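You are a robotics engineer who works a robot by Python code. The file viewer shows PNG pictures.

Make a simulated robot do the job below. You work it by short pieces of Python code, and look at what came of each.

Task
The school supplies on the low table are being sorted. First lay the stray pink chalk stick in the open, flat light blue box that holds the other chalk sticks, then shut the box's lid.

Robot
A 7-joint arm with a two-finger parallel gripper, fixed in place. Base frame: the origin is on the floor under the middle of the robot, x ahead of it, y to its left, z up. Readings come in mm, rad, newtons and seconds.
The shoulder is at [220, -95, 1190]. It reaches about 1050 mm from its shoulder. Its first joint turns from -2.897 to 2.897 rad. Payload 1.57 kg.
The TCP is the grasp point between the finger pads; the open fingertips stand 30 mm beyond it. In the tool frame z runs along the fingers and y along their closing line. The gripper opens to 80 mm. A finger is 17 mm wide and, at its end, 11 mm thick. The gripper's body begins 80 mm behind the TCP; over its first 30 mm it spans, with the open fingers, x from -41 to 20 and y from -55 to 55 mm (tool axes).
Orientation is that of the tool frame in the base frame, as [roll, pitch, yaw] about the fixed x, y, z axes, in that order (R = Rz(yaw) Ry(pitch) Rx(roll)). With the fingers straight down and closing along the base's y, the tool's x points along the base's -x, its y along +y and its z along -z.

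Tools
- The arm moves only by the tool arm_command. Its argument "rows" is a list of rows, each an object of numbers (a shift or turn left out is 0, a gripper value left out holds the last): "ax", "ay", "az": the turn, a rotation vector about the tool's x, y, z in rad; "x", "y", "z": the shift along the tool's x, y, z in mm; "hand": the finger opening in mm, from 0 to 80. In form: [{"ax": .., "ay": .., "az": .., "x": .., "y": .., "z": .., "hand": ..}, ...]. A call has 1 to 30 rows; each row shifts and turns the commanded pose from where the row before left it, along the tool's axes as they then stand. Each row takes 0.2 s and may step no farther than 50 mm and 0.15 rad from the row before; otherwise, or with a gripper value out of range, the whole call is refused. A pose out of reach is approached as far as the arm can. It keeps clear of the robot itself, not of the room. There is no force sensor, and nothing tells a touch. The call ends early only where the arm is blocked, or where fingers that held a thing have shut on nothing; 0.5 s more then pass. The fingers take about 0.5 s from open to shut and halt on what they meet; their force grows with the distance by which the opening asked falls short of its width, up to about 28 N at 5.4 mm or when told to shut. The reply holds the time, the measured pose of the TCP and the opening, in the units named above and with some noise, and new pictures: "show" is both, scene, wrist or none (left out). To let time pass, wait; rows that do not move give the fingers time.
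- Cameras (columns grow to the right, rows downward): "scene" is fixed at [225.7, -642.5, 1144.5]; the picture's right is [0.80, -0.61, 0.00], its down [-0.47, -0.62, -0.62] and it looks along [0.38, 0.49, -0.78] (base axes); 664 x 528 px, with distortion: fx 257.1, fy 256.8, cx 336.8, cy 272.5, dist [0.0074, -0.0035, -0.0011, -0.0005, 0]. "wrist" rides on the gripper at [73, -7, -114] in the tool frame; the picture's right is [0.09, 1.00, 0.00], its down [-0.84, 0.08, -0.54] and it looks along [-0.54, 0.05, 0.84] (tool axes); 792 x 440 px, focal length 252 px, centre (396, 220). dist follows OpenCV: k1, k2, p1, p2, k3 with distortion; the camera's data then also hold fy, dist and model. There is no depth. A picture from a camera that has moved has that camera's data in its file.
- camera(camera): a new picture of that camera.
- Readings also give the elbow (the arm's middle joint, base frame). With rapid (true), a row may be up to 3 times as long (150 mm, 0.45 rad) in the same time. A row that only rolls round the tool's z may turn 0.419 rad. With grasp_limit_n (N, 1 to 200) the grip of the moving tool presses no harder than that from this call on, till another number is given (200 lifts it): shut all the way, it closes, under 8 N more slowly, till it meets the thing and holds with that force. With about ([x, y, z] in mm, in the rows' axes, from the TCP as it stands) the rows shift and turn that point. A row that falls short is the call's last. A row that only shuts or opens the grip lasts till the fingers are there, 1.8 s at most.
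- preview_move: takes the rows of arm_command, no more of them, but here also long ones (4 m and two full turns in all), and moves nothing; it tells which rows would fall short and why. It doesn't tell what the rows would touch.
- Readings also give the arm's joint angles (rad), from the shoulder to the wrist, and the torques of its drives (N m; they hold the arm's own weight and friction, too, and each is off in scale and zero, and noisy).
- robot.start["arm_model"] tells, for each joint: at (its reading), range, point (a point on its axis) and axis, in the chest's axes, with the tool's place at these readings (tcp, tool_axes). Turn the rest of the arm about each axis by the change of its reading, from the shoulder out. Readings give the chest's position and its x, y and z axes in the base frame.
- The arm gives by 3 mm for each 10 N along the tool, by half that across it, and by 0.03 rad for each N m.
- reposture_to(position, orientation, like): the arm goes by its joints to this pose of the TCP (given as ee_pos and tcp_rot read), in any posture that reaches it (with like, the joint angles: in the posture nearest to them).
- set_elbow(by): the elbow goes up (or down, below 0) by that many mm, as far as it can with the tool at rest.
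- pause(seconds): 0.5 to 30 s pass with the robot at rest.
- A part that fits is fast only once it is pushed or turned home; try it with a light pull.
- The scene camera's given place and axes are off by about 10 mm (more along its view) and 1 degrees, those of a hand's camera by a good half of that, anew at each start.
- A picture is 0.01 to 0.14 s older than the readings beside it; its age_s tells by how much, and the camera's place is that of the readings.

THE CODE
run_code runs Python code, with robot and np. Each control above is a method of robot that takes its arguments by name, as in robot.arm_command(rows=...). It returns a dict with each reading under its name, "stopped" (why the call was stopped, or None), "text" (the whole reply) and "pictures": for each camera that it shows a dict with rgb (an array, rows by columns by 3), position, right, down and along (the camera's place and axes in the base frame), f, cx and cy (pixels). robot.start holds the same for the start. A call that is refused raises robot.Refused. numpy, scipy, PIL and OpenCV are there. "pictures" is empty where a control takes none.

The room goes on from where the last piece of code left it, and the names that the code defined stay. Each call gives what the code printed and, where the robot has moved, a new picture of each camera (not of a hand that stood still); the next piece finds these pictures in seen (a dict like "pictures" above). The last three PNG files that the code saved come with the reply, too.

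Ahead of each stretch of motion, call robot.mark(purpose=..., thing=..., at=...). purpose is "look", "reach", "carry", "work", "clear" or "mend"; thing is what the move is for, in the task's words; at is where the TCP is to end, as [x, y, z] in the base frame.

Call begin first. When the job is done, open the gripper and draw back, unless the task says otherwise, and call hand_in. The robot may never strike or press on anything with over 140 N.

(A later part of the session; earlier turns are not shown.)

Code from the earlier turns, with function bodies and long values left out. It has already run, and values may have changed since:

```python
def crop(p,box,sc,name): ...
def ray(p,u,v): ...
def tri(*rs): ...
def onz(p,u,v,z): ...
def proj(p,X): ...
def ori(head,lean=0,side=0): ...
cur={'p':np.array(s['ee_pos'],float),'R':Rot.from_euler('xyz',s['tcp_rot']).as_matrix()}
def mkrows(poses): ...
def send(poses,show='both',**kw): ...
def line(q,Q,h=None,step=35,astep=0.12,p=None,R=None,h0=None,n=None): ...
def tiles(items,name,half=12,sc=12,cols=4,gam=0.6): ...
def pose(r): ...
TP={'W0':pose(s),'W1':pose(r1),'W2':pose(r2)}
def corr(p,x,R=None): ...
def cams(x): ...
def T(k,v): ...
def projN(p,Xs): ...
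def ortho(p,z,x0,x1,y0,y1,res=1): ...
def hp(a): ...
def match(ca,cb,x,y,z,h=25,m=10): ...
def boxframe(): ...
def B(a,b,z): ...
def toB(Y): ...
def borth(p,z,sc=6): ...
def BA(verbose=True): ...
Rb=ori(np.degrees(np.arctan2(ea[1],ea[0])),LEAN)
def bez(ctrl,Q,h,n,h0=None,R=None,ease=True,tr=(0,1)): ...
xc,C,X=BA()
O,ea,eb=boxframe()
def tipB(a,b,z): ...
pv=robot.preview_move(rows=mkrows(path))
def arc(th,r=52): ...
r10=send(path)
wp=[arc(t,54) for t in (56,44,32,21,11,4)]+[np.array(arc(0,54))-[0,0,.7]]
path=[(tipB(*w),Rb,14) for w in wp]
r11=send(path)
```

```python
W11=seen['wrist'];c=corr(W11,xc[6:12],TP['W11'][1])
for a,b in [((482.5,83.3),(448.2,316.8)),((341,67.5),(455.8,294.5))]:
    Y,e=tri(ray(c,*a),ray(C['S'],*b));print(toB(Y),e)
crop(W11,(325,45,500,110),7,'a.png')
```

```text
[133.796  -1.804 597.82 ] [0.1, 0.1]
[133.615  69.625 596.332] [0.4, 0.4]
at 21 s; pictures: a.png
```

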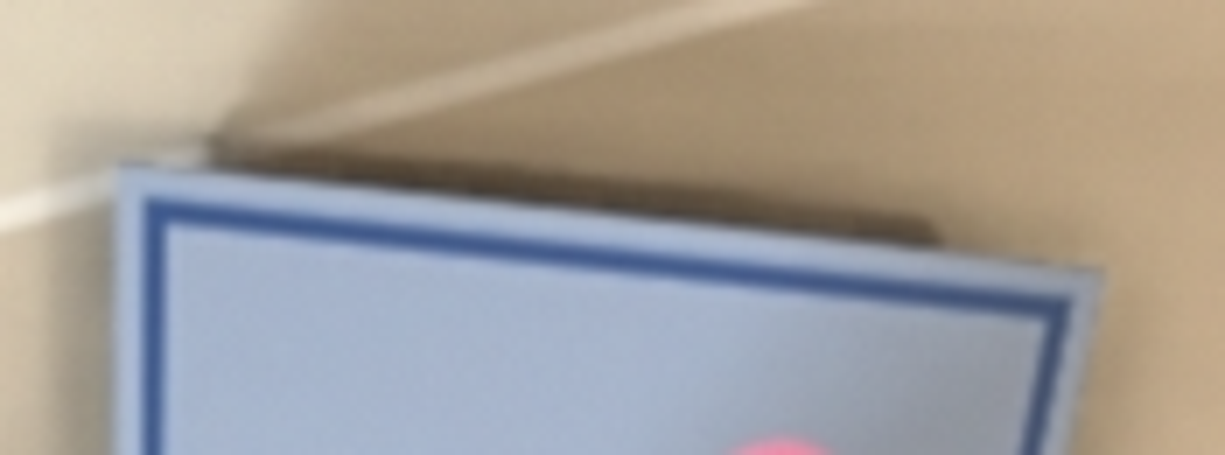

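```python
p0=cur['p'].copy();d=np.array([0,0,1.])+0.2*ea
path=[(p0+[0,0,10],Rb,14),(p0+35*d,Rb,80),(p0+70*d,Rb,80),(p0+105*d,Rb,80),(p0+130*d,Rb,80)]
pv=robot.preview_move(rows=mkrows(path));print(pv['text'])
robot.mark(purpose='clear',thing="box's lid",at=path[-1][0].tolist())
r12=send(path);TP['W12']=pose(r12)
crop(r12['pictures']['wrist'],(330,70,470,230),7,'a.png');crop(r12['pictures']['scene'],(380,235,480,335),10,'b.png')
c=corr(r12['pictures']['wrist'],xc[6:12],TP['W12'][1])
for a,b in [(133.7,-1.8),(133.7,69.6),(-.3,-1.8),(-.3,69.6)]:print((proj(c,B(a,b,596.5))-[330,70])*7,(proj(C['S'],B(a,b,596.5))-[380,235])*10)
```

```text
every row is in reach
time: 22.8
ee_pos: [621.6, -492.8, 754.8]
tcp_rot: [-3.14, -0.127, -1.172]
finger_gap: 79.7
joint angles: [0.979, 1.173, 0.276, 1.742, -1.26, 0.363, -1.812]
joint torques: [2.89, -28.62, 3.71, -4.6, 0.0, -0.21, -0.05]
elbow: [461.7, -433.0, 1324.2]
joints allow a turn about the tool's z of: [6.283, -1.222]
chest position: [213.8, 10.4, 1192.1]
chest axes: [[1.0, 0.0001, 0.005], [-0.0001, 1.0, -0.0083], [-0.005, 0.0083, 1.0]]
err [ 1.533 -1.43  -0.776] [-0.004 -0.003 -0.006] None
[751.73  345.343] [680.409 820.765]
[253.952 292.207] [760.427 595.562]
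[ 623.838 1161.398] [139.104 581.797]
[ 217.195 1125.147] [243.965 384.194]
at 23 s; pictures: scene, wrist, a.png, b.png
```

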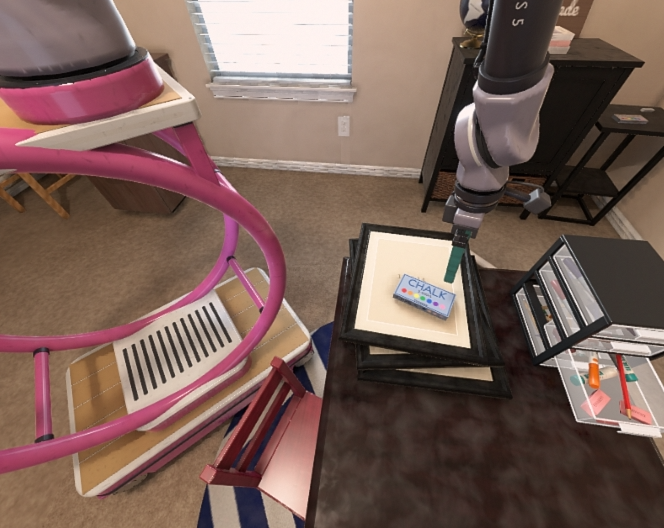

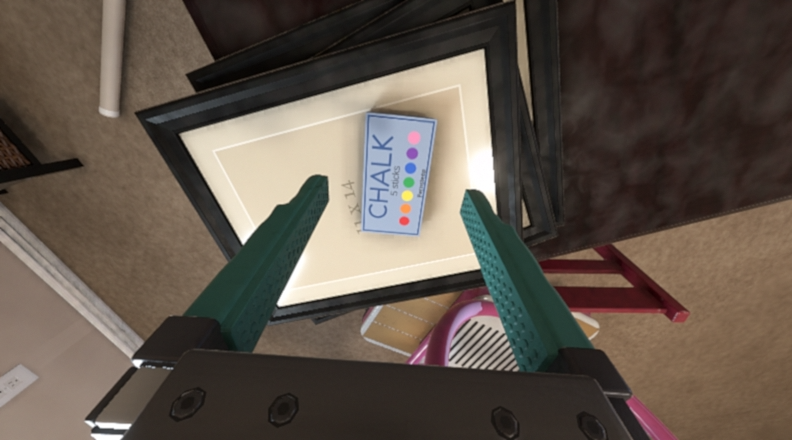

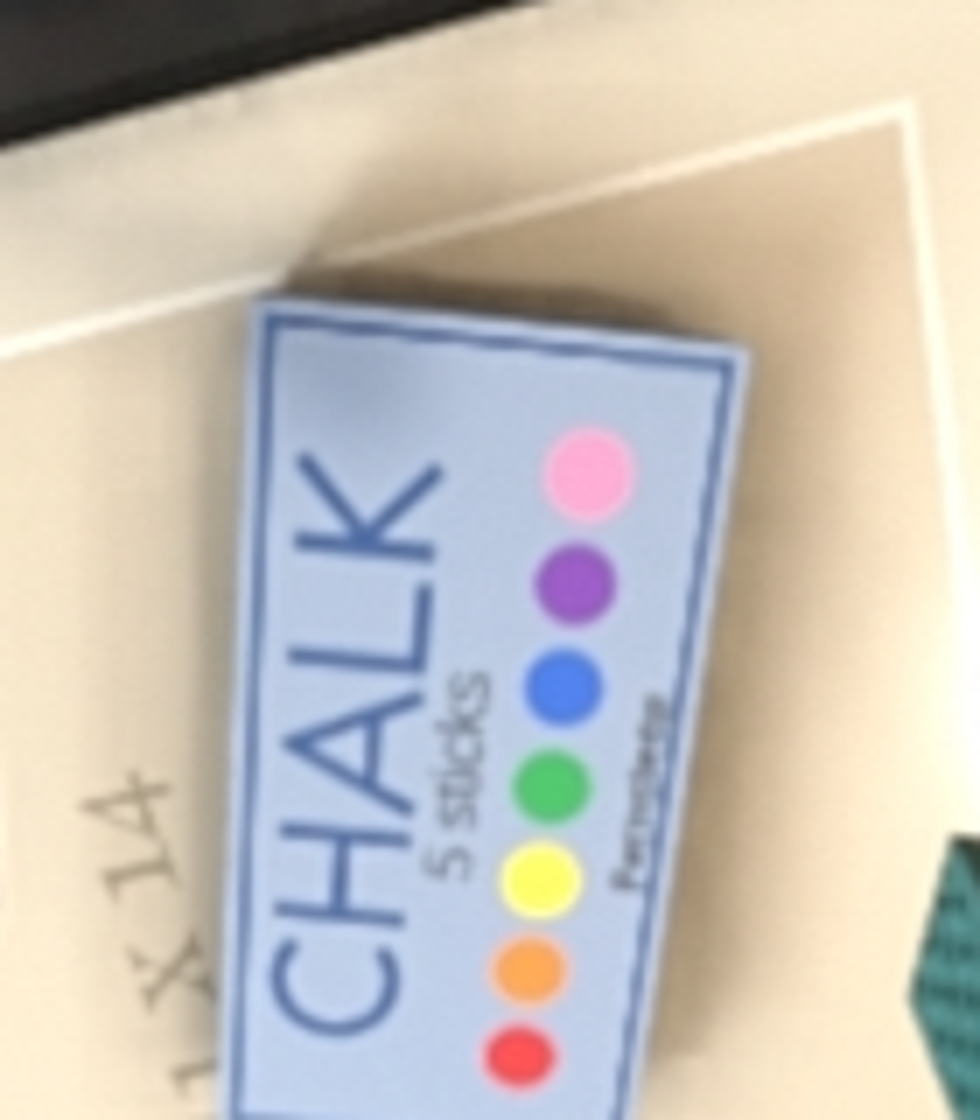

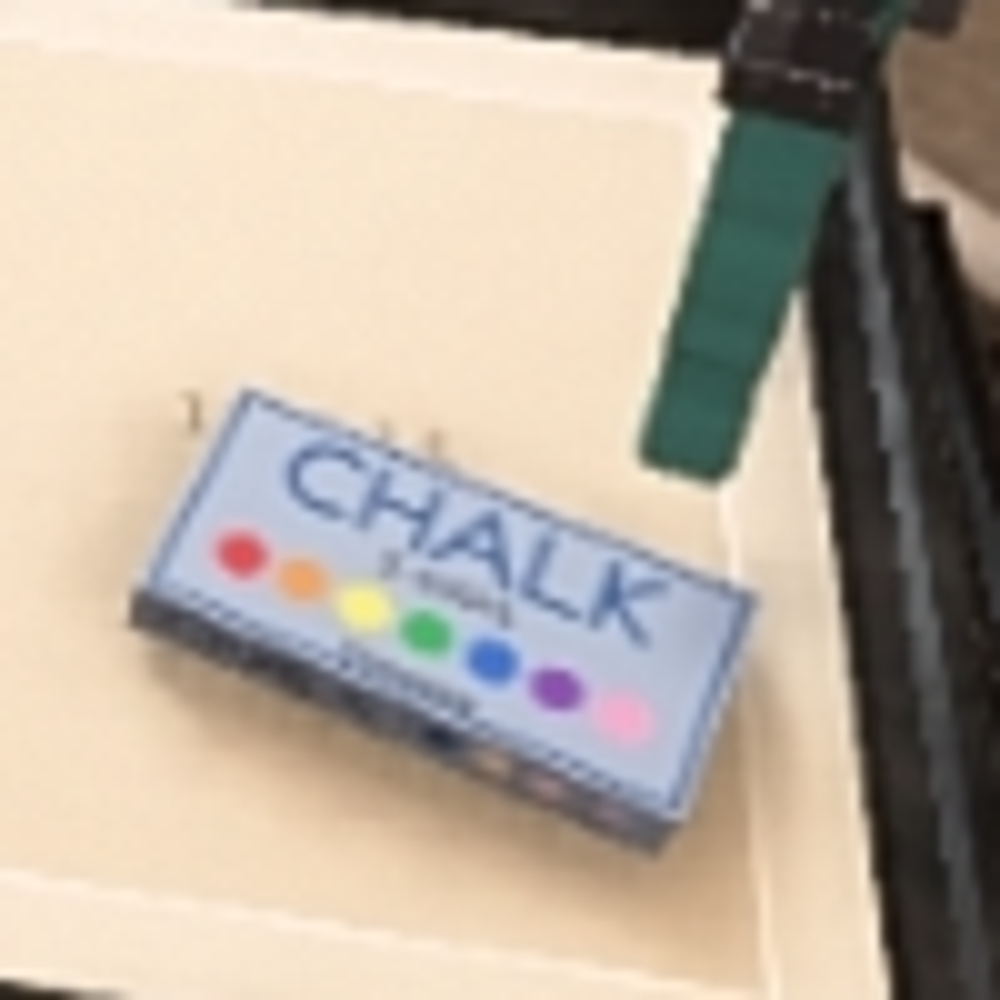

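Request:
hand_in()

```text
Handed in.
```

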